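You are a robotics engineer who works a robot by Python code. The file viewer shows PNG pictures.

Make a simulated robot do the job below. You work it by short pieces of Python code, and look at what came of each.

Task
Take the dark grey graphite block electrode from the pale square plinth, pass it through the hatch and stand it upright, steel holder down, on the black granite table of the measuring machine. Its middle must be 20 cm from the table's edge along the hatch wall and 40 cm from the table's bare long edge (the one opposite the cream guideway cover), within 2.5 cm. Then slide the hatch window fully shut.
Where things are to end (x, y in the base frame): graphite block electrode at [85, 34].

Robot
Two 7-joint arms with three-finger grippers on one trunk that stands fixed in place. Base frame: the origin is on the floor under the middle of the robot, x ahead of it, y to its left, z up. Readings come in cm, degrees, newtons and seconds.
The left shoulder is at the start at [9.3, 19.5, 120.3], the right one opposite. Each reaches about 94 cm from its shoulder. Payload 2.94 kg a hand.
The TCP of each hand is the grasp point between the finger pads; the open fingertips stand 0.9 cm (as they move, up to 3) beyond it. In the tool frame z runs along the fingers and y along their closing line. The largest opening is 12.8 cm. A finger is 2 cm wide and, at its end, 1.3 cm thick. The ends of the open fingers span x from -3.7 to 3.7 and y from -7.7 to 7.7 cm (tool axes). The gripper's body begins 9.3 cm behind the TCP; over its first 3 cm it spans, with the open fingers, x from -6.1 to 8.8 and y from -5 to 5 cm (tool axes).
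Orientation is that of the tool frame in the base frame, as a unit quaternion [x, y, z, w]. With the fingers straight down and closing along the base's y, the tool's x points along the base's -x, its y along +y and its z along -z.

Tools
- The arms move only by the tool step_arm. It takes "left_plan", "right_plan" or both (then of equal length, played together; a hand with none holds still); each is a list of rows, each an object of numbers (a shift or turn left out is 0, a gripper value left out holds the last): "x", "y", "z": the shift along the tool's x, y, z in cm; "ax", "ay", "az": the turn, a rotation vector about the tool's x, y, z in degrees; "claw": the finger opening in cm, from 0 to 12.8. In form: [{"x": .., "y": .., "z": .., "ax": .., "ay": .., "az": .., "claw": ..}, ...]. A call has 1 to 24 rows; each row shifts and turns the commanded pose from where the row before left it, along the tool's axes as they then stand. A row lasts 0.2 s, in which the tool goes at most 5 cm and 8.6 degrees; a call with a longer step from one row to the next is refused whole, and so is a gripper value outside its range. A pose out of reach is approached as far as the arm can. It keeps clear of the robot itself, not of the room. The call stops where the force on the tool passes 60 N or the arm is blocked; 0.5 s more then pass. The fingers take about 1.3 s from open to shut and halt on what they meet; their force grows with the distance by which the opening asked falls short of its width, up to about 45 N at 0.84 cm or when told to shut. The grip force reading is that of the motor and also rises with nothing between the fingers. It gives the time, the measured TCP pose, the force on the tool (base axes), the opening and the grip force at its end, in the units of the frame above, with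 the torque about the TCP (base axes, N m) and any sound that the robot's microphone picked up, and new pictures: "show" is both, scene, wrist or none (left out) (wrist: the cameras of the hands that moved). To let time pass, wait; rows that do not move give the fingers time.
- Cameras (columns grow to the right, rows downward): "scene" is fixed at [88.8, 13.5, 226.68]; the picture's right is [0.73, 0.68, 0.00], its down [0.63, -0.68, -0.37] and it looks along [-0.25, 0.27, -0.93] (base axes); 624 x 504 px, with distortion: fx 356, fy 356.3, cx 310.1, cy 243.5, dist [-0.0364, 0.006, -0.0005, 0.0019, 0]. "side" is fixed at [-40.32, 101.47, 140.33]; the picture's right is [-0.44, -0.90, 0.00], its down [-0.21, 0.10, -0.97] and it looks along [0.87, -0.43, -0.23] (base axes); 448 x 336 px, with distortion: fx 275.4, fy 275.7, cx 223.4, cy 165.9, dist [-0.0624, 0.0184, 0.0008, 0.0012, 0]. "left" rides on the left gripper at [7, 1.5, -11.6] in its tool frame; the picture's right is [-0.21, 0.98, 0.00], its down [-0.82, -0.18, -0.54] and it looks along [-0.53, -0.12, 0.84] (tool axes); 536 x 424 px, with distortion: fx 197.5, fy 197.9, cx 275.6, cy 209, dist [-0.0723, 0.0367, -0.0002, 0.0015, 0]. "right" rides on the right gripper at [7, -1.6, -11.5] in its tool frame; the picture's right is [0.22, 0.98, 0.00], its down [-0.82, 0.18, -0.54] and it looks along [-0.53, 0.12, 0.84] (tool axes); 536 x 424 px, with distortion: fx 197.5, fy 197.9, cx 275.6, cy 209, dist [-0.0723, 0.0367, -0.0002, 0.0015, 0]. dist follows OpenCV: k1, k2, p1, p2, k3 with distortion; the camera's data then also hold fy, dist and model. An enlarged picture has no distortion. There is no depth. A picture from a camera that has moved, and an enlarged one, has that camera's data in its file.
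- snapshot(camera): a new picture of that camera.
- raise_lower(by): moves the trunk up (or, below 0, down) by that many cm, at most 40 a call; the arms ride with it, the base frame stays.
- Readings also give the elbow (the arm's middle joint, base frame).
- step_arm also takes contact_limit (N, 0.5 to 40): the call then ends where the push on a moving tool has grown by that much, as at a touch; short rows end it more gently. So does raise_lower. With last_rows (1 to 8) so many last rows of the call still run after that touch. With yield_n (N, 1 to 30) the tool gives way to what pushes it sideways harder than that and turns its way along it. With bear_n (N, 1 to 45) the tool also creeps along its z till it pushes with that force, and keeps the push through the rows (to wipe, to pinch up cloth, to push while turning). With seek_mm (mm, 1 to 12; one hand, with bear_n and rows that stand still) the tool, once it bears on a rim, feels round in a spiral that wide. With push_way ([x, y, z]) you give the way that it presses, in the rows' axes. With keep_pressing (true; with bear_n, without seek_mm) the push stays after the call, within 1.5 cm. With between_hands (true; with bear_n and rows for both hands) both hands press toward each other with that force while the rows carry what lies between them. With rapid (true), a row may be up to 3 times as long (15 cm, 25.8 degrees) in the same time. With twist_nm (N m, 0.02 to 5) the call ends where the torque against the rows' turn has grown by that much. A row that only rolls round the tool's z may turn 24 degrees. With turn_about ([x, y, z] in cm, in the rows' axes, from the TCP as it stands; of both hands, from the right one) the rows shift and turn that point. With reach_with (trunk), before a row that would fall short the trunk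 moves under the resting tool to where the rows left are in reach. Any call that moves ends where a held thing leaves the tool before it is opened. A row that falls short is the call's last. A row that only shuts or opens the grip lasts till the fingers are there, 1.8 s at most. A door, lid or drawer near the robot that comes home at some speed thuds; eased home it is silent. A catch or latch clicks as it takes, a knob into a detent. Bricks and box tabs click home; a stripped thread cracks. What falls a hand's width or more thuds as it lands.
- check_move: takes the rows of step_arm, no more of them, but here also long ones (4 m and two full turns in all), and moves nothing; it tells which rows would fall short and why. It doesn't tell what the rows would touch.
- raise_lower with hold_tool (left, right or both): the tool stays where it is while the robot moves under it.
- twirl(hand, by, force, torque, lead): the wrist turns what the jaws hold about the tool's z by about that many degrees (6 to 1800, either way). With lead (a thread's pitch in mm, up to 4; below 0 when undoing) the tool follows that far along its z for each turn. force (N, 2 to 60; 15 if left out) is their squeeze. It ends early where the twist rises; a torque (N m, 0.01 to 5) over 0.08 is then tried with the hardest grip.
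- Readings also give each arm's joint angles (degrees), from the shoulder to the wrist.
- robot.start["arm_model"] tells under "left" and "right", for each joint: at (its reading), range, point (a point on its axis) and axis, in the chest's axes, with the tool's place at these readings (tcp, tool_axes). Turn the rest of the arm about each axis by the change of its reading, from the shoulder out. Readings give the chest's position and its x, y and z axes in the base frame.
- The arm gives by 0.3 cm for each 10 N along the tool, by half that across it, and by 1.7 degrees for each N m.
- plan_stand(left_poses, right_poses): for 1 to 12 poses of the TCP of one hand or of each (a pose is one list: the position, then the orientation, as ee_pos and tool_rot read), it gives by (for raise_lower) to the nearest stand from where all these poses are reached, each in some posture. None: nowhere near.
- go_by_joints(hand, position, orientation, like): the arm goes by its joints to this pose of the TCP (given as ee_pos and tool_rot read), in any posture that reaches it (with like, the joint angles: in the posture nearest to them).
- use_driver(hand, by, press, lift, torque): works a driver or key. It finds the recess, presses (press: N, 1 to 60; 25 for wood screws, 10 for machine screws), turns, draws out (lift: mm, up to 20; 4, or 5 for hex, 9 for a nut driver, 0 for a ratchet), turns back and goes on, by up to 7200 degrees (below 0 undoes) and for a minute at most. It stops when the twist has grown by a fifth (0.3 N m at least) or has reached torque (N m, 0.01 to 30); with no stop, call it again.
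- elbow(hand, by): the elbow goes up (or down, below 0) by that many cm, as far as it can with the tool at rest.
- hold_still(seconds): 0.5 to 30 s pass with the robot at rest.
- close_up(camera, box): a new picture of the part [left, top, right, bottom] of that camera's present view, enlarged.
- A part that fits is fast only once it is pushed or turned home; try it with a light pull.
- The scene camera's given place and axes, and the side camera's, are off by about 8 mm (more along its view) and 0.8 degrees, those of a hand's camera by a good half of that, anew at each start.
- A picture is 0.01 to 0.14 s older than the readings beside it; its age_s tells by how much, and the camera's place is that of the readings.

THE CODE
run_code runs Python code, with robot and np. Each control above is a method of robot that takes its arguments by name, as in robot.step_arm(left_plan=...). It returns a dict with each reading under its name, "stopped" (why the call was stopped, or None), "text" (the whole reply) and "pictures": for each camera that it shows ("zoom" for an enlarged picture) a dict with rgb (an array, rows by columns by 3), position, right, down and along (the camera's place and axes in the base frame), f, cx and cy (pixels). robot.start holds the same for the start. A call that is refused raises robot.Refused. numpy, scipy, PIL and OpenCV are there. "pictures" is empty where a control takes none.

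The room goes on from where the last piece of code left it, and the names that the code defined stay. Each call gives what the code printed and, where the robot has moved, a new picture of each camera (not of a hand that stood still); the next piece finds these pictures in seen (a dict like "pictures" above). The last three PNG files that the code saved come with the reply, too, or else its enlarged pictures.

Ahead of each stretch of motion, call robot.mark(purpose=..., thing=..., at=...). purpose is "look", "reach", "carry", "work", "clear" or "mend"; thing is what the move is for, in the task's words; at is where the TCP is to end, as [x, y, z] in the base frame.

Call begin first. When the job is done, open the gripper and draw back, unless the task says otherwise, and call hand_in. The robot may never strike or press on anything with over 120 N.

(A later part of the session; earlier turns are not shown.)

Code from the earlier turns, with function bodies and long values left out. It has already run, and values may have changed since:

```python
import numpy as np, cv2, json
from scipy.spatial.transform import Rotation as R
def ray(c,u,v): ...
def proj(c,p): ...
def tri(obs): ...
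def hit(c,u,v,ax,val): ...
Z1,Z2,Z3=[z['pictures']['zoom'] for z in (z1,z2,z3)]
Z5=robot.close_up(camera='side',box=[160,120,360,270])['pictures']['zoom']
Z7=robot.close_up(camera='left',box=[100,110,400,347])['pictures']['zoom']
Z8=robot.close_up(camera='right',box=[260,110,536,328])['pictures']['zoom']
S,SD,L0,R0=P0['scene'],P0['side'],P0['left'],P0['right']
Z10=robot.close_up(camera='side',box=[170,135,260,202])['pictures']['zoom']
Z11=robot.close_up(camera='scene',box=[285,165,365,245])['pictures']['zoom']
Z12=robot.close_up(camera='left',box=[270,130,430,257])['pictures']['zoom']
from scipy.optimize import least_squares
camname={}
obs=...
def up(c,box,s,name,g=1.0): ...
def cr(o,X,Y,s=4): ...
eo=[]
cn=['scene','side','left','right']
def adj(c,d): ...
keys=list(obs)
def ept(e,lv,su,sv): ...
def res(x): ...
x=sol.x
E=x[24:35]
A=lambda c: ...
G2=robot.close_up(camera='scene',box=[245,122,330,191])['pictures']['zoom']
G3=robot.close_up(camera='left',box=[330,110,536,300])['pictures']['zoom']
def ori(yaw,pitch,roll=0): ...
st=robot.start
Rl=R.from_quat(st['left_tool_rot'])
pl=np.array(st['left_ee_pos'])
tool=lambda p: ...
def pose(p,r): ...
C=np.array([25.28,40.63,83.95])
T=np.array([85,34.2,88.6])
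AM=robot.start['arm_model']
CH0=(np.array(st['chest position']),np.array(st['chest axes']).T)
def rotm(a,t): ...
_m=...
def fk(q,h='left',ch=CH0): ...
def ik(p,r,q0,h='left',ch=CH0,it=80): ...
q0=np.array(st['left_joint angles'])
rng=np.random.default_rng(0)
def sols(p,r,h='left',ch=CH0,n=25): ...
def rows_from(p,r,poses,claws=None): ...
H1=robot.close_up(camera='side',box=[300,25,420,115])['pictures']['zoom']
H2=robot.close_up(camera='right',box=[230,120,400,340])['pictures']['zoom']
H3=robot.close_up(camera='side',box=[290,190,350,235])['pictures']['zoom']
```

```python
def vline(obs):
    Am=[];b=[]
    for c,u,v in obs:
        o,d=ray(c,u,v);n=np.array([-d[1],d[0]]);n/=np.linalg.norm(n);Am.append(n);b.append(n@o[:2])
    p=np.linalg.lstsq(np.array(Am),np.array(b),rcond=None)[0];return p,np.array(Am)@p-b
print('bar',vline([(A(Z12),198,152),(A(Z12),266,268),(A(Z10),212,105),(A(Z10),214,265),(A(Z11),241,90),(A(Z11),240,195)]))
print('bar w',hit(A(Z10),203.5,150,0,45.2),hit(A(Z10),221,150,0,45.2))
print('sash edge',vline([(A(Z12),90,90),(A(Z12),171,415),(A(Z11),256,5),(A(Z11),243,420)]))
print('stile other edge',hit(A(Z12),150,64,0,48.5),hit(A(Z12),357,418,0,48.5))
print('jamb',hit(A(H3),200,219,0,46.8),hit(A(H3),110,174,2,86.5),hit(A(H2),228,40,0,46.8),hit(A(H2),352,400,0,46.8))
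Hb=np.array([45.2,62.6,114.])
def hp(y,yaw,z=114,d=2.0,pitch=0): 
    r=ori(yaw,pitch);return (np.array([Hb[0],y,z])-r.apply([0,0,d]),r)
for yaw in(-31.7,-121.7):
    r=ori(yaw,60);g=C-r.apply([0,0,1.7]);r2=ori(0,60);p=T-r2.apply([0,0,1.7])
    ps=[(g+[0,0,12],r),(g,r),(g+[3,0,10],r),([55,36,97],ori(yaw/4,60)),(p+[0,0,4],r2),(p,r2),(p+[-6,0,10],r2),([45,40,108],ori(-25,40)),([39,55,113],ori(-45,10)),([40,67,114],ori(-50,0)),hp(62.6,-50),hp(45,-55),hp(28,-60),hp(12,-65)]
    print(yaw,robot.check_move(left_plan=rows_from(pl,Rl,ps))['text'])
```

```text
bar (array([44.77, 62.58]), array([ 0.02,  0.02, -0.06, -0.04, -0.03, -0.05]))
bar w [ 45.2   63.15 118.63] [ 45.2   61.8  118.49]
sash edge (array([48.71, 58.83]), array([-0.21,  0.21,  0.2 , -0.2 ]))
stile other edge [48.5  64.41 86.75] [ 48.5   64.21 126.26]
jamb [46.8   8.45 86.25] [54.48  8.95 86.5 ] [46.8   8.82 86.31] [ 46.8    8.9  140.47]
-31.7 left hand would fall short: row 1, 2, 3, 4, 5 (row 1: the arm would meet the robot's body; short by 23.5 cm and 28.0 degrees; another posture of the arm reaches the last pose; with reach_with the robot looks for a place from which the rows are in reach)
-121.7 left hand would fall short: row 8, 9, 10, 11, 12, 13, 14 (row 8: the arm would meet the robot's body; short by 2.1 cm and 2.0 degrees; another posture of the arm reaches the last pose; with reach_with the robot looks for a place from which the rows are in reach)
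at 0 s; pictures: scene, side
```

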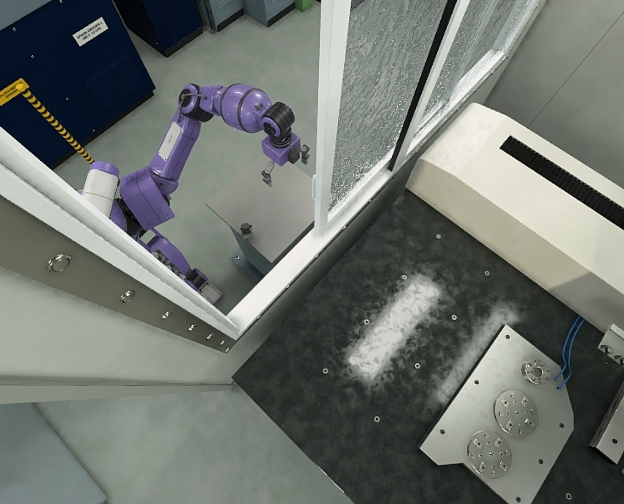

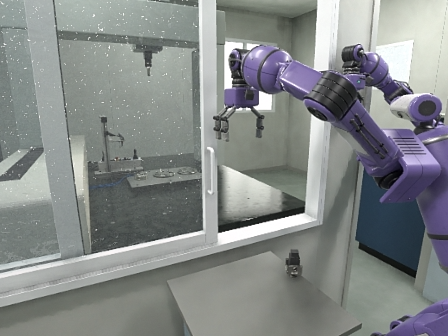

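```python
Hb=np.array([44.77,62.58,114.])
r=ori(-121.7,60);g=C-r.apply([0,0,1.8])
for yp in(0,-20):
  r2=ori(yp,60);p=T-r2.apply([0,0,1.8])
  base=[(g-r.apply([0,0,12]),r),(g,r),(g+[3,0,10],r),([55,36,97],ori(-60,60)),(p+[0,0,4],r2),(p,r2),(p+[-6,0,10],r2)]
  for yend,zz in((-60,114),(-65,114),(-70,114),(-65,118)):
    ps=base+[([55,38,102],ori(-40,55)),([40,50,108],ori(-50,35)),([37,64,zz],ori(-40,5)),hp(62.6,-40,zz),hp(45,-50,zz),hp(28,yend+4,zz),hp(11.5,yend,zz),([38,22,zz],ori(yend,0))]
    print(yp,yend,zz,robot.check_move(left_plan=rows_from(pl,Rl,ps))['text'])
r=ori(58.3,120);g=C-r.apply([0,0,1.8]);r2=ori(160,120);p=T-r2.apply([0,0,1.8])
base=[(g-r.apply([0,0,12]),r),(g,r),(g+[3,0,10],r),([55,36,97],ori(120,120)),(p+[0,0,4],r2),(p,r2),(p+[-6,0,10],r2)]
print(robot.check_move(left_plan=rows_from(pl,Rl,base))['text'])
```

```text
0 -60 114 left hand would fall short: row 9, 10, 11, 12, 13, 14, 15 (row 9: the arm would meet the robot's body; short by 7.4 cm and 8.0 degrees; another posture of the arm reaches the last pose; with reach_with the robot looks for a place from which the rows are in reach)
0 -65 114 left hand would fall short: row 9, 10, 11, 12, 13, 14, 15 (row 9: the arm would meet the robot's body; short by 7.4 cm and 8.0 degrees; another posture of the arm reaches the last pose; with reach_with the robot looks for a place from which the rows are in reach)
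0 -70 114 left hand would fall short: row 9, 10, 11, 12, 13, 14, 15 (row 9: the arm would meet the robot's body; short by 7.4 cm and 8.0 degrees; another posture of the arm reaches the last pose; with reach_with the robot looks for a place from which the rows are in reach)
0 -65 118 left hand would fall short: row 9, 10, 11, 12, 13, 14, 15 (row 9: the arm would meet the robot's body; short by 7.4 cm and 8.0 degrees; another posture of the arm reaches the last pose; with reach_with the robot looks for a place from which the rows are in reach)
-20 -60 114 left hand would fall short: row 5 (row 5: the arm would meet the robot's body; short by 2.3 cm and 3.0 degrees; another posture of the arm reaches the last pose; with reach_with the robot looks for a place from which the rows are in reach)
-20 -65 114 left hand would fall short: row 5 (row 5: the arm would meet the robot's body; short by 2.3 cm and 3.0 degrees; another posture of the arm reaches the last pose; with reach_with the robot looks for a place from which the rows are in reach)
-20 -70 114 left hand would fall short: row 5 (row 5: the arm would meet the robot's body; short by 2.3 cm and 3.0 degrees; another posture of the arm reaches the last pose; with reach_with the robot looks for a place from which the rows are in reach)
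-20 -65 118 left hand would fall short: row 5 (row 5: the arm would meet the robot's body; short by 2.3 cm and 3.0 degrees; another posture of the arm reaches the last pose; with reach_with the robot looks for a place from which the rows are in reach)
every row is in reach
at 0 s; pictures: scene, side
```

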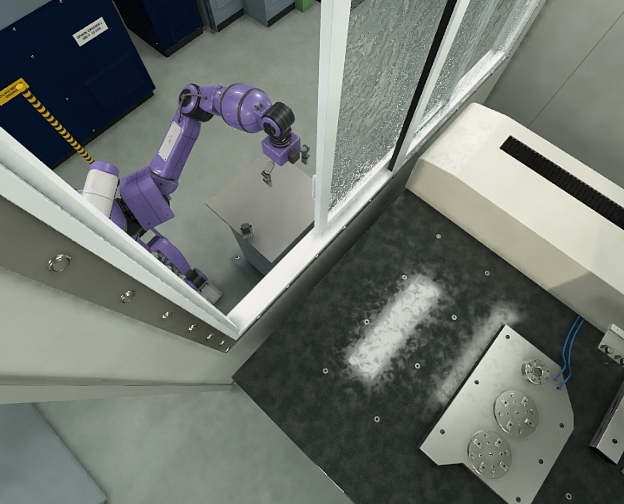

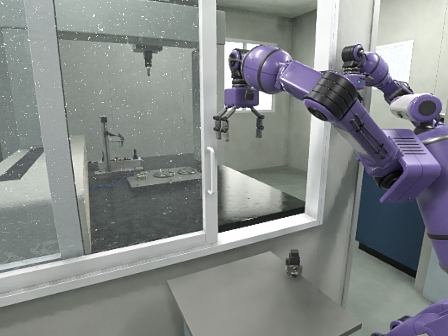

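```python
from scipy.spatial.transform import Slerp
def sub(p,r,ps,dl=3,da=6):
    out=[]
    for k,(p2,r2) in enumerate(ps):
        p2=np.array(p2,float);rv=(r.inv()*r2).as_rotvec()
        n=int(max(1,np.ceil(max(np.linalg.norm(p2-p)/dl,np.degrees(np.linalg.norm(rv))/da))))
        for i in range(1,n+1):out.append((p+(p2-p)*i/n,r*R.from_rotvec(rv*i/n),k if i==n else None))
        p,r=p2,r2
    return out
def sim(q,p,r,ps):
    for P,Rr,k in sub(p,r,ps):
        q,e=ik(P,Rr,q)
        if k is not None:
            f=fk(q);print(k+1,P.round(0),q.round(0),'el',f[2][3].round(0),'wr',f[2][5].round(0),round(np.linalg.norm(f[2][5]-f[2][1]),1),round(e,3))
sim(q0,pl,Rl,base)
r=ori(-121.7,60);g=C-r.apply([0,0,1.8]);r2=ori(-10,60);p=T-r2.apply([0,0,1.8]);zz=114;yend=-62
ps=[(g-r.apply([0,0,12]),r),(g,r),(g+[3,0,10],r),([55,36,97],ori(-60,60)),(p+[0,0,4],r2),(p,r2),(p+[-6,0,10],r2)]+[([55,38,102],ori(-40,55)),([40,50,108],ori(-50,35)),([37,64,zz],ori(-40,5)),hp(62.6,-40,zz),hp(45,-50,zz),hp(28,yend+4,zz),hp(11.5,yend,zz),([38,22,zz],ori(yend,0))]
sim(q0,pl,Rl,ps)
print(robot.check_move(left_plan=rows_from(pl,Rl,ps)).keys())
```

```text
1 [29. 47. 96.] [ 57. 127. -72. 110. 142. -69.  39.] el [ 10.  51. 138.] wr [ 35.  57. 117.] 45.5 0.0
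2 [26. 41. 86.] [ 52. 119. -77. 117. 134. -51.  44.] el [ 13.  53. 134.] wr [ 32.  52. 106.] 41.8 0.0
3 [29. 41. 96.] [ 58. 128. -69. 118. 140. -64.  47.] el [ 10.  51. 138.] wr [ 35.  52. 116.] 41.4 0.0
4 [55. 36. 97.] [ 64. 105. -51. 104. 125. -50. 127.] el [ 18.  54. 128.] wr [ 49.  46. 118.] 48.1 0.0
5 [84. 35. 94.] [ 93.  61. -59.  49.  90. -58. 166.] el [ 39.  40. 117.] wr [ 73.  39. 115.] 66.3 0.0
6 [84. 35. 90.] [ 90.  58. -59.  46.  90. -55. 164.] el [ 39.  40. 115.] wr [ 73.  39. 111.] 66.8 0.0
7 [ 78.  35. 100.] [ 74.  56. -11.  71.  60. -84. 172.] el [ 36.  42. 109.] wr [ 67.  39. 121.] 60.6 0.0
1 [29. 47. 96.] [  96.  126. -100.  110.  130.  -77. -132.] el [  6.  53. 133.] wr [ 35.  57. 117.] 45.4 0.0
2 [26. 41. 86.] [  91.  119. -112.  117.  126.  -56. -131.] el [ 10.  54. 132.] wr [ 32.  52. 106.] 41.9 0.0
3 [29. 41. 96.] [  97.  127. -100.  118.  128.  -73. -124.] el [  6.  53. 133.] wr [ 35.  52. 116.] 41.3 0.0
4 [55. 36. 97.] [101. 106. -92. 105. 127. -48. -55.] el [ 18.  54. 130.] wr [ 49.  46. 118.] 47.8 0.0
5 [84. 34. 94.] [109.  64. -98.  54. 108. -43.   2.] el [ 40.  40. 123.] wr [ 72.  36. 115.] 65.1 0.0
6 [84. 34. 90.] [106.  62. -97.  52. 109. -40.   1.] el [ 40.  39. 121.] wr [ 72.  36. 111.] 65.7 0.0
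7 [ 78.  34. 100.] [ 118.   77. -102.   76.  101.  -45.   14.] el [ 35.  45. 129.] wr [ 66.  36. 121.] 59.0 0.0
8 [ 55.  38. 102.] [ 114.  115. -101.  112.  119.  -41.  -32.] el [ 13.  54. 131.] wr [ 45.  47. 121.] 44.3 0.0
9 [ 40.  50. 108.] [ 126.  142. -113.  101.  152.  -65.  -84.] el [ -3.  52. 127.] wr [ 27.  65. 122.] 49.3 0.0
10 [ 37.  64. 114.] [ 156.  147. -125.   66.  164.  -87.  -90.] el [ -2.  53. 117.] wr [ 19.  80. 116.] 62.0 0.011
11 [ 43.  64. 114.] [ 170.  144. -134.   62.  164.  -84.  -90.] el [  3.  54. 115.] wr [ 25.  79. 114.] 63.3 0.0
12 [ 43.  47. 114.] [ 160.  147. -132.   94.  164.  -70.  -87.] el [ -1.  53. 116.] wr [ 31.  66. 116.] 52.4 0.093
13 [ 44.  30. 114.] [ 158.  147. -138.  122.  164.  -49.  -88.] el [ -1.  53. 116.] wr [ 33.  50. 115.] 39.7 0.057
14 [ 44.  13. 114.] [ 161.  138. -147.  143.  164.  -21.  -89.] el [  4.  54. 119.] wr [ 31.  35. 117.] 28.2 0.087
15 [ 38.  22. 114.] [ 151.  147. -137.  137.  164.  -41.  -90.] el [ -3.  53. 118.] wr [ 29.  42. 115.] 31.8 0.096
dict_keys(['stopped', 'text', 'left hand would fall short', 'pictures'])
at 0 s; pictures: scene, side
```

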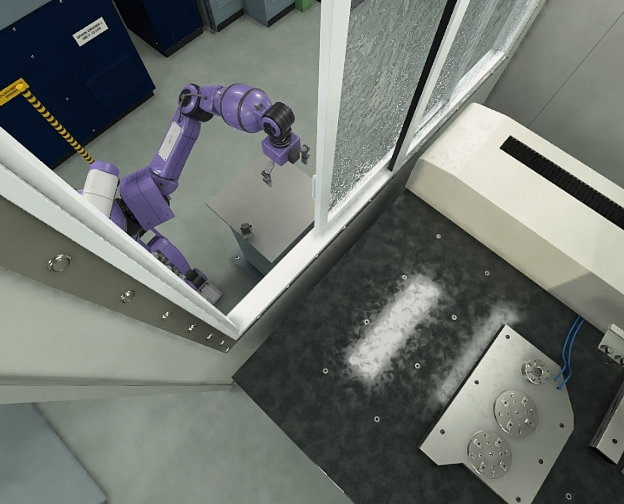

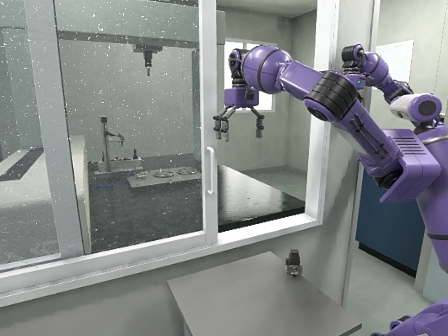

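```python
O=lambda yaw,pitch:ori(yaw,pitch,180)
def hp(y,yaw,z=115,d=1.8,pitch=0): 
    r=O(yaw,pitch);return (np.array([Hb[0],y,z])-r.apply([0,0,d]),r)
for pit in (58,62):
 r=O(-121.7,pit);g=C-r.apply([0,0,1.8])
 for yp in(-15,-22,-30):
  r2=O(yp,pit);p=T-r2.apply([0,0,1.8])
  base=[(g-r.apply([0,0,12]),r),(g,r),(g+[3,0,10],r),([55,36,97],O(-65,pit)),(p+[0,0,4],r2),(p,r2),(p+[-6,2,10],r2)]
  for yend,zz in((-58,114),(-63,114)):
    ps=base+[([55,38,104],O(-40,50)),([40,48,110],O(-50,25)),([37,64,zz],O(-40,5)),hp(62.6,-40,zz),hp(45,-48,zz),hp(28,yend+5,zz),hp(11.5,yend,zz),([38,22,zz],O(yend,0))]
    print(pit,yp,yend,zz,robot.check_move(left_plan=rows_from(pl,Rl,ps))['text'][:170])
sim(q0,pl,Rl,ps)
```

```text
58 -15 -58 114 every row is in reach
58 -15 -63 114 every row is in reach
58 -22 -58 114 left hand would fall short: row 9, 10, 11, 12, 13, 14, 15 (row 9: the arm would meet the robot's body; short by 11.1 cm and 15.0 degrees; another posture of the arm reach
58 -22 -63 114 left hand would fall short: row 9, 10, 11, 12, 13, 14, 15 (row 9: the arm would meet the robot's body; short by 11.1 cm and 15.0 degrees; another posture of the arm reach
58 -30 -58 114 left hand would fall short: row 9, 10, 11, 12, 13, 14, 15 (row 9: the arm would meet the robot's body; short by 11.1 cm and 15.0 degrees; another posture of the arm reach
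58 -30 -63 114 left hand would fall short: row 9, 10, 11, 12, 13, 14, 15 (row 9: the arm would meet the robot's body; short by 11.1 cm and 15.0 degrees; another posture of the arm reach
62 -15 -58 114 every row is in reach
62 -15 -63 114 every row is in reach
62 -22 -58 114 left hand would fall short: row 9, 10, 11, 12, 13, 14, 15 (row 9: the arm would meet the robot's body; short by 11.1 cm and 15.0 degrees; another posture of the arm reach
62 -22 -63 114 left hand would fall short: row 9, 10, 11, 12, 13, 14, 15 (row 9: the arm would meet the robot's body; short by 11.1 cm and 15.0 degrees; another posture of the arm reach
62 -30 -58 114 left hand would fall short: row 5 (row 5: the arm would meet the robot's body; short by 2.1 cm and 3.0 degrees; another posture of the arm reaches the last pose; with rea
62 -30 -63 114 left hand would fall short: row 5 (row 5: the arm would meet the robot's body; short by 2.1 cm and 3.0 degrees; another posture of the arm reaches the last pose; with rea
1 [29. 46. 96.] [ 58. 129. -72. 112. 140. -67.  41.] el [  9.  51. 139.] wr [ 35.  56. 117.] 44.3 0.0
2 [26. 41. 86.] [ 53. 120. -77. 119. 132. -49.  46.] el [ 12.  53. 134.] wr [ 32.  51. 107.] 40.9 0.0
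3 [29. 41. 96.] [ 58. 129. -69. 120. 138. -63.  48.] el [  9.  51. 139.] wr [ 35.  51. 117.] 40.6 0.0
4 [55. 36. 97.] [ 65. 103. -51. 102. 123. -56. 124.] el [ 19.  54. 127.] wr [ 50.  46. 118.] 49.0 0.0
5 [84. 35. 94.] [ 96.  57. -58.  38.  96. -64. 148.] el [ 41.  38. 117.] wr [ 75.  40. 115.] 68.3 0.0
6 [84. 35. 90.] [ 93.  54. -57.  34.  96. -61. 145.] el [ 41.  37. 115.] wr [ 75.  40. 111.] 68.8 0.0
7 [ 78.  37. 100.] [ 92.  72. -56.  63.  97. -66. 159.] el [ 35.  46. 120.] wr [ 69.  42. 121.] 63.1 0.0
8 [ 55.  38. 104.] [ 64. 119. -55. 112. 139. -33. 134.] el [ 12.  53. 135.] wr [ 43.  48. 122.] 44.4 0.0
9 [ 40.  48. 110.] [ 125.  143. -115.  103.  164.  -64.   88.] el [ -4.  52. 127.] wr [ 26.  65. 120.] 48.5 0.0
10 [ 37.  64. 114.] [ 156.  147. -125.   66.  164.  -87.   90.] el [ -2.  53. 117.] wr [ 19.  80. 116.] 62.0 0.011
11 [ 43.  64. 114.] [ 170.  144. -134.   62.  164.  -84.   90.] el [  3.  54. 115.] wr [ 25.  79. 114.] 63.3 0.0
12 [ 44.  46. 114.] [ 159.  147. -131.   95.  164.  -67.   93.] el [ -1.  53. 116.] wr [ 30.  65. 116.] 51.8 0.108
13 [ 44.  30. 114.] [ 158.  147. -138.  122.  164.  -49.   92.] el [ -1.  53. 116.] wr [ 33.  50. 115.] 39.5 0.054
14 [ 44.  13. 114.] [ 162.  137. -147.  143.  164.  -22.   92.] el [  4.  54. 119.] wr [ 32.  35. 117.] 28.4 0.094
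15 [ 38.  22. 114.] [ 152.  147. -137.  136.  164.  -42.   90.] el [ -3.  53. 117.] wr [ 30.  43. 115.] 32.2 0.089
at 0 s; pictures: scene, side
```

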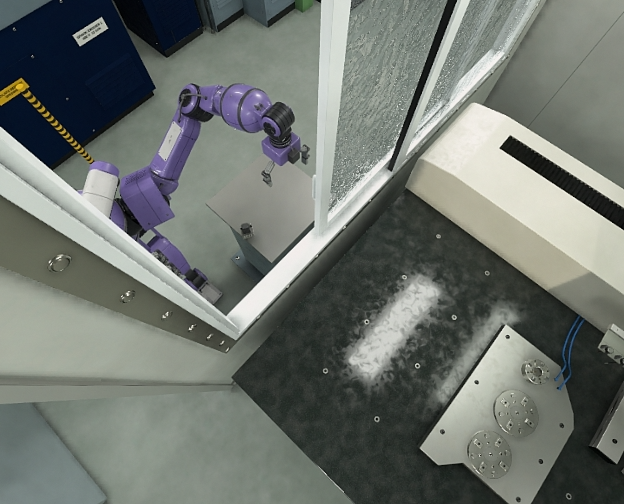

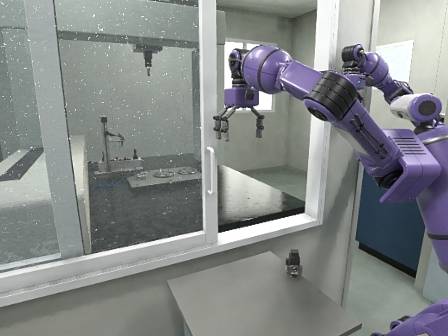

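```python
from scipy.interpolate import PchipInterpolator
boxes={'plinth':([-1.2,38.1,0],[42.2,81.7,80.35]),'sill':([46.7,-60,0],[56,160,86.5]),'jamb':([46.7,-60,0],[56,8.9,220]),'sash':([48.5,59,86],[52,120,220]),'handle':([44.1,61.9,107.3],[48.5,63.3,124.8]),'table':([64.4,-5.5,0],[200,90,85]),'rhand':([31,-8,134],[47,10.5,166])}
def handpts(w):
    dy=4.7-(12.8-w)/2;dz=np.sqrt(5.88**2-dy**2);tip=min(3,.9+dz-3.55);P=[]
    for s,xs in((1,(-3.7,-1.7,1.7,3.7)),(-1,(-1,1))):
        for x in xs:
            P+=[(x,s*w/2,tip),(x,s*(w/2+1.3),tip),(x,s*(w/2+2.5),tip-3.4),(x,s*(w/2+2.8),tip-7),(x,s*w/2,tip-3.5),(x,s*w/2,tip-7)]
    for x in(-6.1,0,6.1):
        for y in(-5.5,0,5.5):
            for z in(-9.3,-12.5,-16,-20,-24,-29):P.append((x,y,z))
    for y in(-1,4):
        for z in(-10,-15):P.append((9.5,y,z))
    return np.array(P)
def clear(poses,ws):
    out={}
    for (p,r),w in zip(poses,ws):
        Q=r.apply(handpts(w))+p
        for n,(a,b) in boxes.items():
            d=np.linalg.norm(np.maximum(np.maximum(np.array(a)-Q,Q-np.array(b)),0),axis=1).min();out[n]=round(min(out.get(n,99),float(d)),1)
    return out
def path(W,n=None,dl=4.2,da=7.5,e0=True,e1=True):
    """W: rows x,y,z,yaw,pitch -> smooth poses"""
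    W=np.array(W,float)
    s=np.r_[0,np.cumsum([max(np.linalg.norm(b[:3]-a[:3])/dl,np.degrees((O(*a[3:]).inv()*O(*b[3:])).magnitude())/da) for a,b in zip(W[:-1],W[1:])])]
    f=PchipInterpolator(s,W);ss=np.linspace(0,s[-1],300);F=f(ss);Rs=[O(*a[3:]) for a in F]
    c=np.r_[0,np.cumsum([max(np.linalg.norm(F[i+1,:3]-F[i,:3])/dl,np.degrees((Rs[i].inv()*Rs[i+1]).magnitude())/da) for i in range(299)])]
    if n is None:n=int(np.ceil(c[-1]+e0*1.0+e1*1.0))
    w=np.ones(n)
    if n>=4:
        if e0:w[:2]=[.33,.67]
        if e1:w[-2:]=[.67,.33]
    u=np.cumsum(w)/w.sum()*c[-1]
    return [(a[:3],O(*a[3:])) for a in f(np.interp(u,c,ss))]
last=st
def cur(): return np.array(last['left_ee_pos'],float),R.from_quat(last['left_tool_rot'])
def go(poses,claws=None,base=None,**kw):
    global last,cmd
    p,r=base if base is not None else cur()
    last=robot.step_arm(left_plan=rows_from(p,r,poses,claws),**kw);cmd=poses[-1]
    print(last['text']);p,r=cur();print('err',p-cmd[0],np.degrees((cmd[1].inv()*r).as_rotvec()))
    return last
rg_=O(-121.7,60);g=C-rg_.apply([0,0,1.8]);pre=g-rg_.apply([0,0,7.5])
n=13;w=np.ones(n);w[:2]=[.33,.67];w[-2:]=[.67,.33];u=np.cumsum(w)/w.sum()
rv=(Rl.inv()*rg_).as_rotvec()
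poses=[(pl+(pre-pl)*a,Rl*R.from_rotvec(rv*a)) for a in u];cl=[12.8]*4+[9.0]*(n-4)
print(clear(poses,[12.8]*n));ck=robot.check_move(left_plan=rows_from(pl,Rl,poses))['text'];print(ck)
if ck.startswith('every'):
    robot.mark(purpose='reach',thing='graphite block electrode',at=[float(a) for a in g])
    go(poses,cl)
```

```text
{'plinth': 9.0, 'sill': 12.5, 'jamb': 33.2, 'sash': 3.9, 'handle': 3.2, 'table': 29.3, 'rhand': 34.3}
every row is in reach
t: 3.1
left_ee_pos: [27.64, 44.61, 91.93]
left_tool_rot: [-0.471, 0.844, -0.125, -0.224]
left_contact_force: [-0.8, -0.5, 0.6]
left_ft_torque: [0.01, 0.0, -0.02]
left_width: 9.02
left_finger_force: 0.0
left_joint angles: [54.9, 124.9, -73.5, 113.5, 139.7, -61.7, 40.5]
left_elbow: [10.57, 52.01, 136.93]
right_ee_pos: [41.23, 1.52, 135.61]
right_tool_rot: [0.0, 1.0, 0.0, 0.0]
right_contact_force: [0.1, -0.4, 0.5]
right_ft_torque: [0.02, 0.0, -0.01]
right_width: 12.79
right_finger_force: 0.2
right_joint angles: [146.5, 51.3, -59.5, 94.2, -52.2, 115.2, -90.5]
right_elbow: [38.82, -28.16, 143.35]
left joints allow a turn about the tool's z of: [220.0, -150.0]
trunk travel left (down, up): [-41.9, 12.8]
chest position: [5.18, 0.01, 121.01]
chest axes: [[0.8881, 0.0, -0.4597], [0.0, 1.0, 0.0], [0.4597, 0.0, 0.8881]]
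err [-0.08  0.02 -0.07] [ 0.01 -0.27 -0.02]
at 3 s; pictures: scene, left, side
```

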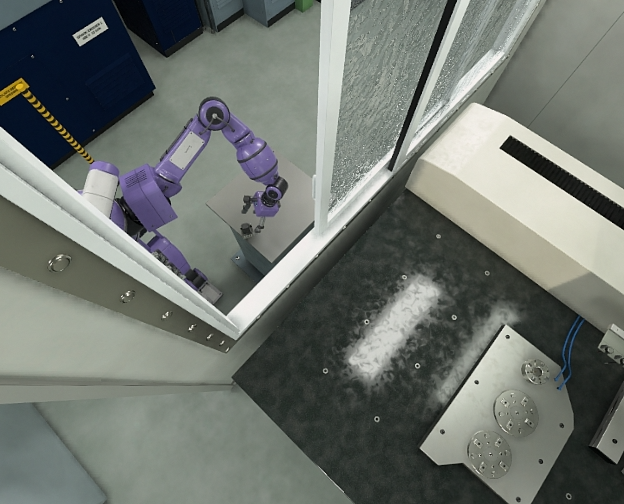

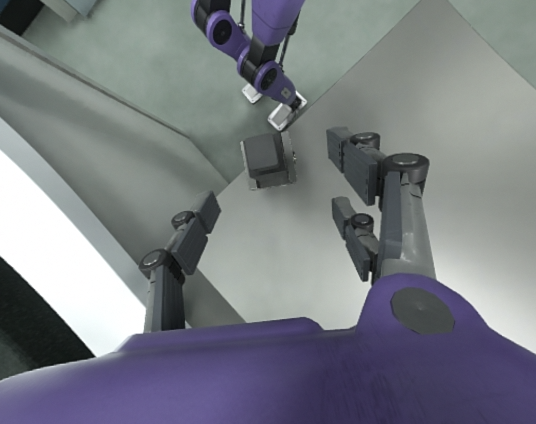

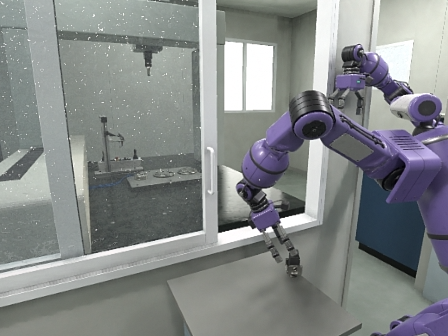

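```python
L1=seen['left'];camname[id(L1)]='left'
K1=robot.close_up(camera='left',box=[220,120,320,199])['pictures']['zoom']
K2=robot.close_up(camera='left',box=[180,105,400,279])['pictures']['zoom']
K3=robot.close_up(camera='side',box=[240,215,330,283])['pictures']['zoom']
camname[id(K1)]='left';camname[id(K2)]='left';camname[id(K3)]='side'
p1,r1=cur()
for lv in 'scb':
    print(lv,[(su,sv,proj(K1,ept(E,lv,su,sv)).round(0)) for su in(-1,1) for sv in(-1,1)])
```

```text
s [(-1, -1, array([354.,  63.])), (-1, 1, array([389., 258.])), (1, -1, array([165., 106.])), (1, 1, array([201., 297.]))]
c [(-1, -1, array([399.,  54.])), (-1, 1, array([447., 315.])), (1, -1, array([145., 112.])), (1, 1, array([194., 365.]))]
b [(-1, -1, array([401., 104.])), (-1, 1, array([442., 329.])), (1, -1, array([182., 153.])), (1, 1, array([223., 372.]))]
at 3 s; pictures: 074_zoom.png, 075_zoom.png, 076_zoom.png
```

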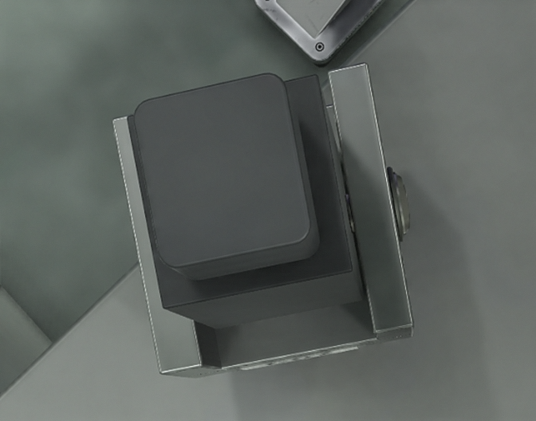

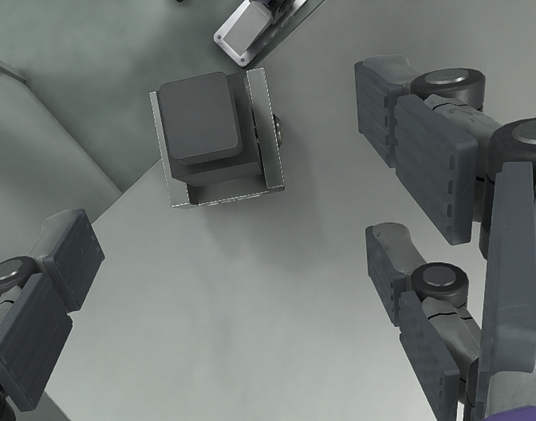

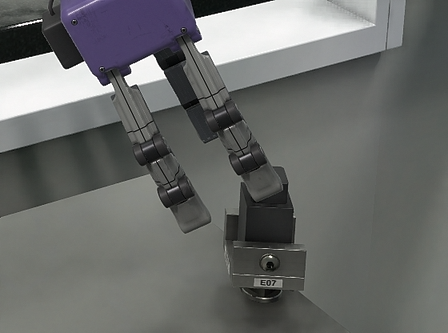

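```python
camrot={id(c):Rl for c in(L0,Z3,Z7,Z12,G3)};camrot.update({id(c):r1 for c in(L1,K1,K2)})
def adj2(c,D):
    n=camname[id(c)];d=D[n]
    if n=='left':
        r=camrot[id(c)];d=np.r_[r.apply(d[:3]),r.apply(d[3:])]
    return adj(c,d)
eo2=eo+[(K1,'s',-1,-1,317,75),(K1,'s',-1,1,353,270),(K1,'s',1,1,163,308),(K1,'c',-1,-1,366,63),(K1,'c',-1,1,413,324),(K1,'c',1,-1,113,120),(K1,'c',1,1,160,373),(K1,'b',-1,1,412,336)]
def res2(x):
    D={n:x[6*i:6*i+6] for i,n in enumerate(cn)};e=x[24:35];r=[];tip,ky=x[-2:]
    cache={}
    def a(c):
        if id(c) not in cache:cache[id(c)]=adj2(c,D)
        return cache[id(c)]
    for n in cn:
        s=1 if n in('scene','side') else .55
        r+=list(D[n][:3]/(.6*s))+list(D[n][3:]/(.5*s))
    for c,lv,su,sv,u,v in eo2: r+=list((proj(a(c),ept(e,lv,su,sv))-[u,v])/1.5)
    pts={k:x[35+3*i:38+3*i] for i,k in enumerate(keys)}
    for k in keys:
        for c,u,v in obs[k]: r+=list((proj(a(c),pts[k])-[u,v])/(0.8 if k in('ha','hb','hc','hd') else 1.5 if c['f']<1000 else 3))
    for k in('hb','hc','hd','tc'): r.append((pts[k][2]-pts['ha'][2])/.1)
    for k in('p2','p3'): r.append((pts[k][2]-pts['p1'][2])/.1)
    r+=list((pts['ht']-pts['hbo'])[:2]/.1)
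    for X,Y,u,v in[(3.7,4.5,355,62),(1.7,4.5,358,124),(-1.7,4.5,365,228),(-3.7,4.5,367,272),(1,-4.5,85,208),(-1,-4.5,104,257)]:
        r+=list((proj(a(K2),p1+r1.apply([X,Y,tip]))-[u,v])/2.5)
    for X,Y,u,v in[(3.7,6.4,121,43),(1.7,6.4,119,112),(-1.7,6.4,118,208)]:
        r+=list((proj(a(G3),pl+Rl.apply([X,Y,.8]))-[u,v])/4)
    for X,u,v in[(2.7,250,160),(-2.7,176,193)]:
        r+=list((proj(a(K3),p1+r1.apply([X,ky,tip-3.4]))-[u,v])/2)
    r+=[(ky-5.9)/.2,(tip-2.3)/.3]
    return np.array(r)
sol2=least_squares(res2,np.r_[x,2.3,5.9],loss='soft_l1');x2=sol2.x
D={n:x2[6*i:6*i+6] for i,n in enumerate(cn)};E=x2[24:35];A=lambda c:adj2(c,D)
print(D);print(E,x2[-2:]);print(np.sqrt((sol2.fun**2).mean()),abs(sol2.fun).max(),sol2.fun[-24:])
print(np.sqrt(np.diag(np.linalg.inv(sol2.jac.T@sol2.jac)))[24:35])
for i,k in enumerate(keys):print(k,x2[35+3*i:38+3*i])
print('bar',vline([(A(Z12),198,152),(A(Z12),266,268),(A(Z10),212,105),(A(Z10),214,265),(A(Z11),241,90),(A(Z11),240,195)]))
```

```text
{'scene': array([ 0.01, -0.24,  0.4 , -0.05,  0.23, -0.66]), 'side': array([ 0.22, -0.53, -0.02,  0.01, -0.11, -0.09]), 'left': array([-0.23,  0.36,  0.31, -0.  , -0.35, -0.26]), 'right': array([ 0.26, -0.03, -0.1 , -0.07, -0.07, -0.11])}
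[ 25.62  40.68 -31.7    1.63   1.63   2.51   2.51  89.52  87.85  85.15  81.93] [2.37 5.95]
0.47798909059897604 2.7553122318250987 [-0.83 -0.03 -0.08  2.76 -0.16 -0.45  0.37  0.69  0.11 -0.4   1.07 -0.29  0.23 -1.34  0.07 -0.5  -0.57 -0.02 -0.98  0.13 -0.19 -0.18  0.23  0.24]
[0.04 0.06 0.22 0.01 0.01 0.01 0.01 0.16 0.15 0.16 0.17]
ha [89.5  20.25 84.76]
hb [114.33  20.34  84.75]
hc [89.51 45.09 84.78]
hd [114.26  45.15  84.76]
tc [64.9  -5.28 84.75]
p1 [42.62 38.13 79.91]
p2 [42.54 81.86 79.92]
p3 [-0.91 38.12 79.89]
s1 [47.06  8.85 86.07]
ht [ 48.84  62.75 123.91]
hbo [ 48.82  62.74 107.68]
sash [48.64 59.36 86.32]
bar (array([45.06, 62.73]), array([ 0.04,  0.04, -0.1 , -0.08, -0.07, -0.07]))
at 3 s; pictures: none, as the robot has not moved
```

```python
C=np.array([E[0],E[1],(E[9]+E[10])/2]);g=C-rg_.apply([0,0,1.8])
poses=[(pre+(g-pre)*a,rg_) for a in(.18,.48,.76,.94,1.0)]
print(clear(poses,[9,8,7.5,7.5,5]))
robot.mark(purpose='reach',thing='graphite block electrode',at=[float(a) for a in g])
go(poses,[7.2]*5,base=cmd)
M1=robot.close_up(camera='side',box=[255,232,325,285])['pictures']['zoom']
M2=robot.close_up(camera='left',box=[180,105,400,279])['pictures']['zoom']
```

```text
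{'plinth': 0.3, 'sill': 11.3, 'jamb': 32.8, 'sash': 6.1, 'handle': 4.2, 'table': 28.7, 'rhand': 41.2}
t: 4.5
left_ee_pos: [26.08, 41.31, 85.28]
left_tool_rot: [-0.471, 0.843, -0.127, -0.226]
left_contact_force: [0.6, -0.3, -0.3]
left_ft_torque: [0.01, 0.03, 0.02]
left_width: 7.21
left_finger_force: 0.1
left_joint angles: [50.9, 118.0, -75.6, 116.8, 134.2, -50.7, 44.4]
left_elbow: [12.85, 53.57, 133.19]
right_ee_pos: [41.23, 1.52, 135.6]
right_tool_rot: [0.0, 1.0, 0.0, 0.0]
right_contact_force: [-0.1, -0.3, 0.3]
right_ft_torque: [0.03, 0.02, -0.02]
right_width: 12.79
right_finger_force: 0.1
right_joint angles: [146.5, 51.3, -59.5, 94.2, -52.2, 115.2, -90.5]
right_elbow: [38.82, -28.16, 143.35]
left joints allow a turn about the tool's z of: [220.0, -130.0]
trunk travel left (down, up): [-41.9, 12.8]
chest position: [5.18, 0.01, 121.01]
chest axes: [[0.8881, 0.0, -0.4597], [0.0, 1.0, 0.0], [0.4597, 0.0, 0.8881]]
err [-0.01 -0.13  0.18] [ 0.11  0.05 -0.06]
at 4 s; pictures: scene, left, side, 078_zoom.png, 079_zoom.png
```

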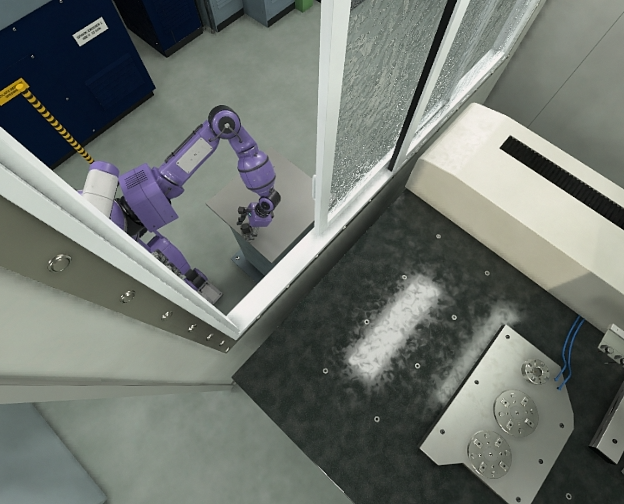

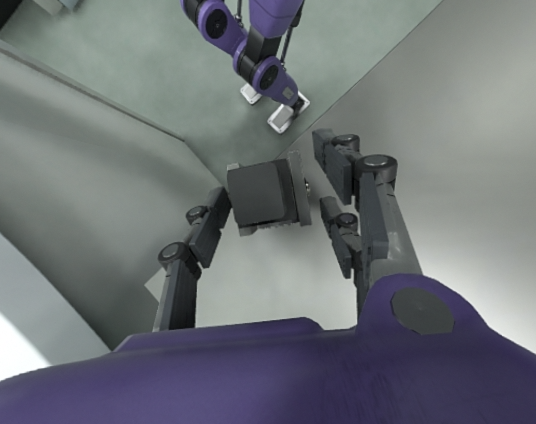

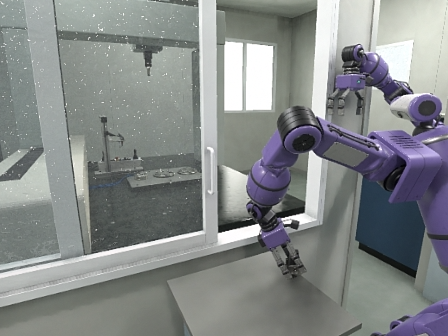

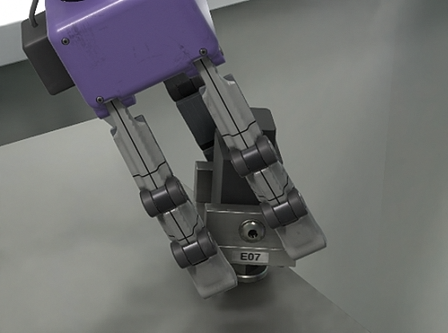

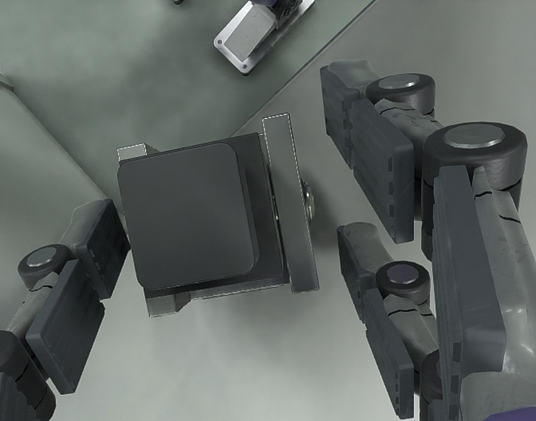

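```python
go([cmd,cmd,cmd],[3.8,3.8,3.8],base=cmd)
pg,rgm=cur();off=rgm.inv().apply(C-pg);print('offset',off)
ZT=84.75;T=np.array([85,34.3,ZT+(C[2]-79.91)])
YP=-15
rp=O(YP,60);pp=T-rp.apply(off)
Wc=[[*g,-121.7,60],[g[0]+.3,g[1],g[2]+4,-121,60],[35,40,95.5,-98,60],[52,37,97,-62,60],[72,35,96,-30,60],[pp[0]-1,pp[1],pp[2]+3.5,YP-1,60],[pp[0],pp[1],pp[2]+1.5,YP,60]]
carry=path(Wc,dl=4.0,da=7.0);print(len(carry),pp,clear(carry,[5]*len(carry)))
print(robot.check_move(left_plan=rows_from(*cmd,carry+[(pp-[0,0,1],rp)]))['text'])
sim(np.array(last['left_joint angles']),*cmd,carry)
M1=robot.close_up(camera='side',box=[255,232,325,285])['pictures']['zoom']
M2=robot.close_up(camera='left',box=[180,105,400,279])['pictures']['zoom']
```

```text
t: 5.8
left_ee_pos: [26.22, 41.4, 85.04]
left_tool_rot: [-0.471, 0.843, -0.127, -0.226]
left_contact_force: [-0.1, -0.5, 0.6]
left_mean force: [-0.08, 0.07, 0.38]
left_ft_torque: [-0.03, 0.0, 0.01]
left_width: 5.05
left_finger_force: 44.9
left_joint angles: [51.0, 117.9, -75.6, 116.6, 134.2, -50.9, 44.3]
left_elbow: [12.86, 53.6, 133.03]
right_ee_pos: [41.24, 1.52, 135.6]
right_tool_rot: [0.0, 1.0, 0.0, 0.0]
right_contact_force: [-0.9, 0.1, 0.1]
right_mean force: [0.08, 0.02, 0.22]
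right_ft_torque: [0.01, 0.03, 0.02]
right_width: 12.79
right_finger_force: 0.0
right_joint angles: [146.5, 51.3, -59.5, 94.2, -52.2, 115.2, -90.5]
right_elbow: [38.82, -28.16, 143.35]
left joints allow a turn about the tool's z of: [220.0, -130.0]
trunk travel left (down, up): [-41.9, 12.8]
chest position: [5.18, 0.01, 121.01]
chest axes: [[0.8881, 0.0, -0.4597], [0.0, 1.0, 0.0], [0.4597, 0.0, 0.8881]]
err [ 0.13 -0.04 -0.06] [ 0.11  0.05 -0.06]
offset [0.06 0.14 1.76]
21 [84.14 34.67 89.88] {'plinth': 1.6, 'sill': 5.9, 'jamb': 21.4, 'sash': 2.1, 'handle': 2.7, 'table': 1.9, 'rhand': 29.2}
every row is in reach
1 [26. 41. 86.] [ 52. 120. -75. 117. 135. -52.  44.] el [ 12.  53. 134.] wr [ 32.  52. 107.] 41.8 0.0
2 [26. 41. 89.] [ 53. 123. -74. 119. 137. -54.  44.] el [ 11.  52. 136.] wr [ 32.  52. 110.] 41.2 0.0
3 [28. 41. 92.] [ 55. 126. -72. 119. 141. -57.  48.] el [ 10.  52. 137.] wr [ 33.  52. 113.] 41.2 0.0
4 [31. 41. 94.] [ 56. 126. -70. 118. 144. -57.  54.] el [ 10.  52. 138.] wr [ 35.  52. 114.] 41.7 0.0
5 [33. 40. 95.] [ 56. 126. -68. 116. 146. -57.  60.] el [ 10.  52. 138.] wr [ 36.  52. 116.] 42.2 0.0
6 [36. 40. 96.] [ 56. 125. -65. 115. 147. -56.  67.] el [ 11.  52. 137.] wr [ 37.  52. 116.] 42.8 0.0
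7 [39. 39. 96.] [ 56. 124. -63. 114. 147. -54.  75.] el [ 11.  52. 137.] wr [ 39.  51. 117.] 43.5 0.0
8 [42. 39. 96.] [ 56. 121. -59. 113. 146. -52.  84.] el [ 12.  52. 136.] wr [ 40.  51. 117.] 44.1 0.0
9 [45. 38. 97.] [ 56. 119. -56. 111. 143. -50.  94.] el [ 13.  53. 134.] wr [ 42.  50. 117.] 44.8 0.0
10 [48. 38. 97.] [ 56. 115. -52. 109. 139. -48. 106.] el [ 14.  53. 133.] wr [ 44.  49. 118.] 45.6 0.0
11 [52. 37. 97.] [ 56. 111. -49. 107. 132. -48. 119.] el [ 16.  54. 131.] wr [ 46.  48. 118.] 46.7 0.0
12 [55. 37. 97.] [ 59. 105. -47. 104. 123. -49. 132.] el [ 18.  54. 128.] wr [ 49.  46. 118.] 48.0 0.0
13 [59. 36. 97.] [ 63. 100. -46. 101. 115. -50. 143.] el [ 20.  54. 125.] wr [ 51.  45. 117.] 49.5 0.0
14 [63. 36. 97.] [ 67.  94. -47.  97. 107. -52. 153.] el [ 22.  53. 123.] wr [ 54.  44. 117.] 51.3 0.0
15 [67. 35. 96.] [ 72.  89. -48.  92. 101. -54. 161.] el [ 25.  52. 121.] wr [ 57.  43. 117.] 53.3 0.0
16 [71. 35. 96.] [ 76.  83. -50.  86.  95. -56. 167.] el [ 28.  51. 119.] wr [ 60.  41. 117.] 55.6 0.0
17 [74. 35. 96.] [ 81.  77. -52.  79.  91. -58. 172.] el [ 31.  49. 118.] wr [ 64.  40. 116.] 58.2 0.0
18 [78. 35. 95.] [ 74.  63. -28.  69.  72. -71. 172.] el [ 34.  45. 111.] wr [ 67.  39. 116.] 61.1 0.0
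19 [82. 35. 94.] [ 79.  57. -28.  59.  67. -70. 172.] el [ 37.  41. 111.] wr [ 70.  38. 115.] 64.0 0.0
20 [84. 35. 93.] [ 82.  53. -29.  52.  65. -67. 171.] el [ 39.  39. 111.] wr [ 72.  38. 113.] 65.7 0.0
21 [84. 35. 91.] [ 82.  52. -30.  49.  64. -66. 170.] el [ 39.  39. 110.] wr [ 73.  38. 112.] 66.2 0.0
at 6 s; pictures: scene, left, side, 083_zoom.png, 084_zoom.png
```

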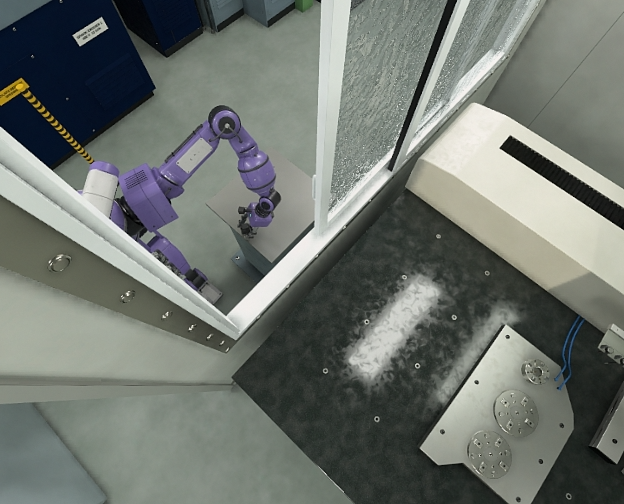

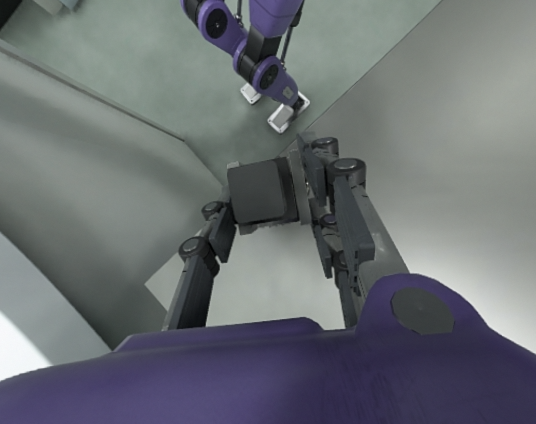

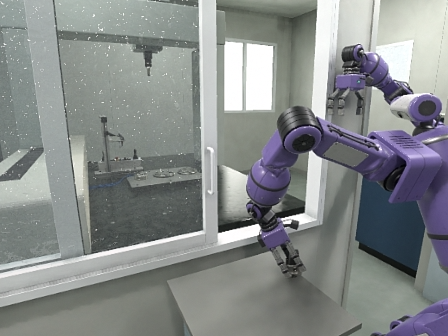

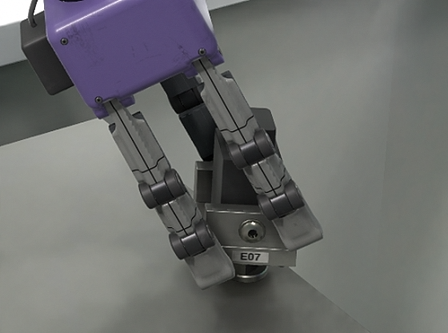

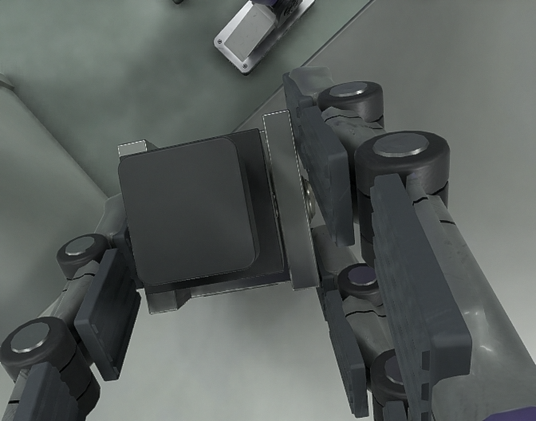

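```python
Hb=np.array([45.05,62.72,115.8])
for YP in(-15,-20):
    rp=O(YP,60);pp=T-rp.apply(off)
    Wc=[[*g,-121.7,60],[g[0]+.3,g[1]-.2,g[2]+4,-121,60],[35,36.5,95.5,-104,60],[52,33.5,97,-72,60],[72,34,96,-38,60],[pp[0]-1,pp[1],pp[2]+3.5,YP-1.5,60],[pp[0],pp[1],pp[2]+1.5,YP,60]]
    carry=path(Wc,dl=3.7,da=7.0);print(len(carry),pp,clear(carry,[5]*len(carry)))
    print(robot.check_move(left_plan=rows_from(*cmd,carry+[(pp-[0,0,1],rp)]))['text'])
    zz=114;yend=-60
    ps=carry[1::2]+[(pp,rp),(pp+[-6,2,10],rp),([55,38,104],O(-40,50)),([40,48,110],O(-50,25)),([37,64,zz],O(-40,5)),hp(62.6,-40,zz),hp(45,-48,zz),hp(28,yend+5,zz),hp(11.5,yend,zz),([38,22,zz],O(yend,0))]
    print(robot.check_move(left_plan=rows_from(*cmd,ps))['text'])
    sim(np.array(last['left_joint angles']),*cmd,carry[1::2])
```

```text
21 [84.14 34.67 89.88] {'plinth': 1.5, 'sill': 5.9, 'jamb': 18.7, 'sash': 4.6, 'handle': 7.1, 'table': 1.9, 'rhand': 28.6}
every row is in reach
every row is in reach
1 [26. 41. 89.] [ 53. 122. -74. 119. 137. -54.  45.] el [ 12.  53. 136.] wr [ 32.  51. 109.] 41.1 0.0
2 [30. 39. 94.] [ 56. 125. -68. 121. 141. -57.  56.] el [ 11.  52. 137.] wr [ 35.  50. 114.] 40.2 0.0
3 [36. 36. 96.] [ 57. 122. -61. 119. 142. -56.  73.] el [ 12.  52. 136.] wr [ 39.  48. 116.] 41.2 0.0
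4 [43. 34. 97.] [ 58. 116. -54. 114. 138. -54.  92.] el [ 14.  53. 133.] wr [ 43.  46. 117.] 43.3 0.0
5 [50. 34. 97.] [ 61. 108. -49. 109. 130. -54. 113.] el [ 17.  54. 129.] wr [ 47.  45. 118.] 46.0 0.0
6 [58. 34. 97.] [ 66.  99. -48. 101. 119. -55. 131.] el [ 21.  54. 125.] wr [ 52.  44. 118.] 49.4 0.0
7 [65. 34. 97.] [ 73.  89. -50.  92. 109. -57. 145.] el [ 25.  52. 121.] wr [ 57.  43. 117.] 53.3 0.0
8 [72. 34. 96.] [ 80.  80. -53.  81. 100. -58. 158.] el [ 30.  50. 119.] wr [ 62.  41. 117.] 57.4 0.0
9 [79. 34. 95.] [ 87.  71. -57.  67.  91. -58. 169.] el [ 35.  46. 118.] wr [ 68.  39. 116.] 61.7 0.0
10 [84. 35. 92.] [ 84.  56. -38.  52.  71. -64. 172.] el [ 39.  40. 112.] wr [ 72.  38. 113.] 65.7 0.0
21 [84.17 34.75 89.88] {'plinth': 1.5, 'sill': 5.9, 'jamb': 18.7, 'sash': 4.6, 'handle': 7.1, 'table': 1.9, 'rhand': 28.6}
every row is in reach
every row is in reach
1 [26. 41. 89.] [ 53. 122. -74. 119. 137. -54.  45.] el [ 12.  53. 136.] wr [ 32.  51. 109.] 41.1 0.0
2 [30. 39. 94.] [ 56. 125. -68. 121. 141. -57.  56.] el [ 11.  52. 137.] wr [ 35.  50. 114.] 40.2 0.0
3 [36. 36. 96.] [ 57. 122. -61. 119. 142. -56.  73.] el [ 12.  52. 136.] wr [ 39.  48. 116.] 41.2 0.0
4 [43. 34. 97.] [ 58. 116. -54. 114. 138. -54.  92.] el [ 14.  53. 133.] wr [ 43.  46. 117.] 43.3 0.0
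5 [50. 34. 97.] [ 61. 108. -49. 109. 130. -54. 113.] el [ 17.  54. 129.] wr [ 47.  45. 118.] 46.0 0.0
6 [57. 34. 97.] [ 66.  99. -48. 101. 119. -55. 131.] el [ 21.  54. 125.] wr [ 52.  44. 118.] 49.3 0.0
7 [65. 34. 97.] [ 73.  90. -50.  92. 109. -56. 146.] el [ 25.  53. 122.] wr [ 57.  43. 117.] 53.1 0.0
8 [72. 34. 96.] [ 80.  81. -53.  81. 100. -58. 158.] el [ 30.  50. 119.] wr [ 62.  41. 117.] 57.3 0.0
9 [79. 34. 95.] [ 87.  70. -56.  66.  93. -58. 164.] el [ 35.  46. 117.] wr [ 68.  40. 116.] 62.2 0.0
10 [84. 35. 92.] [ 91.  60. -58.  49.  90. -57. 165.] el [ 39.  41. 116.] wr [ 73.  39. 113.] 66.3 0.0
at 6 s; pictures: scene, side
```

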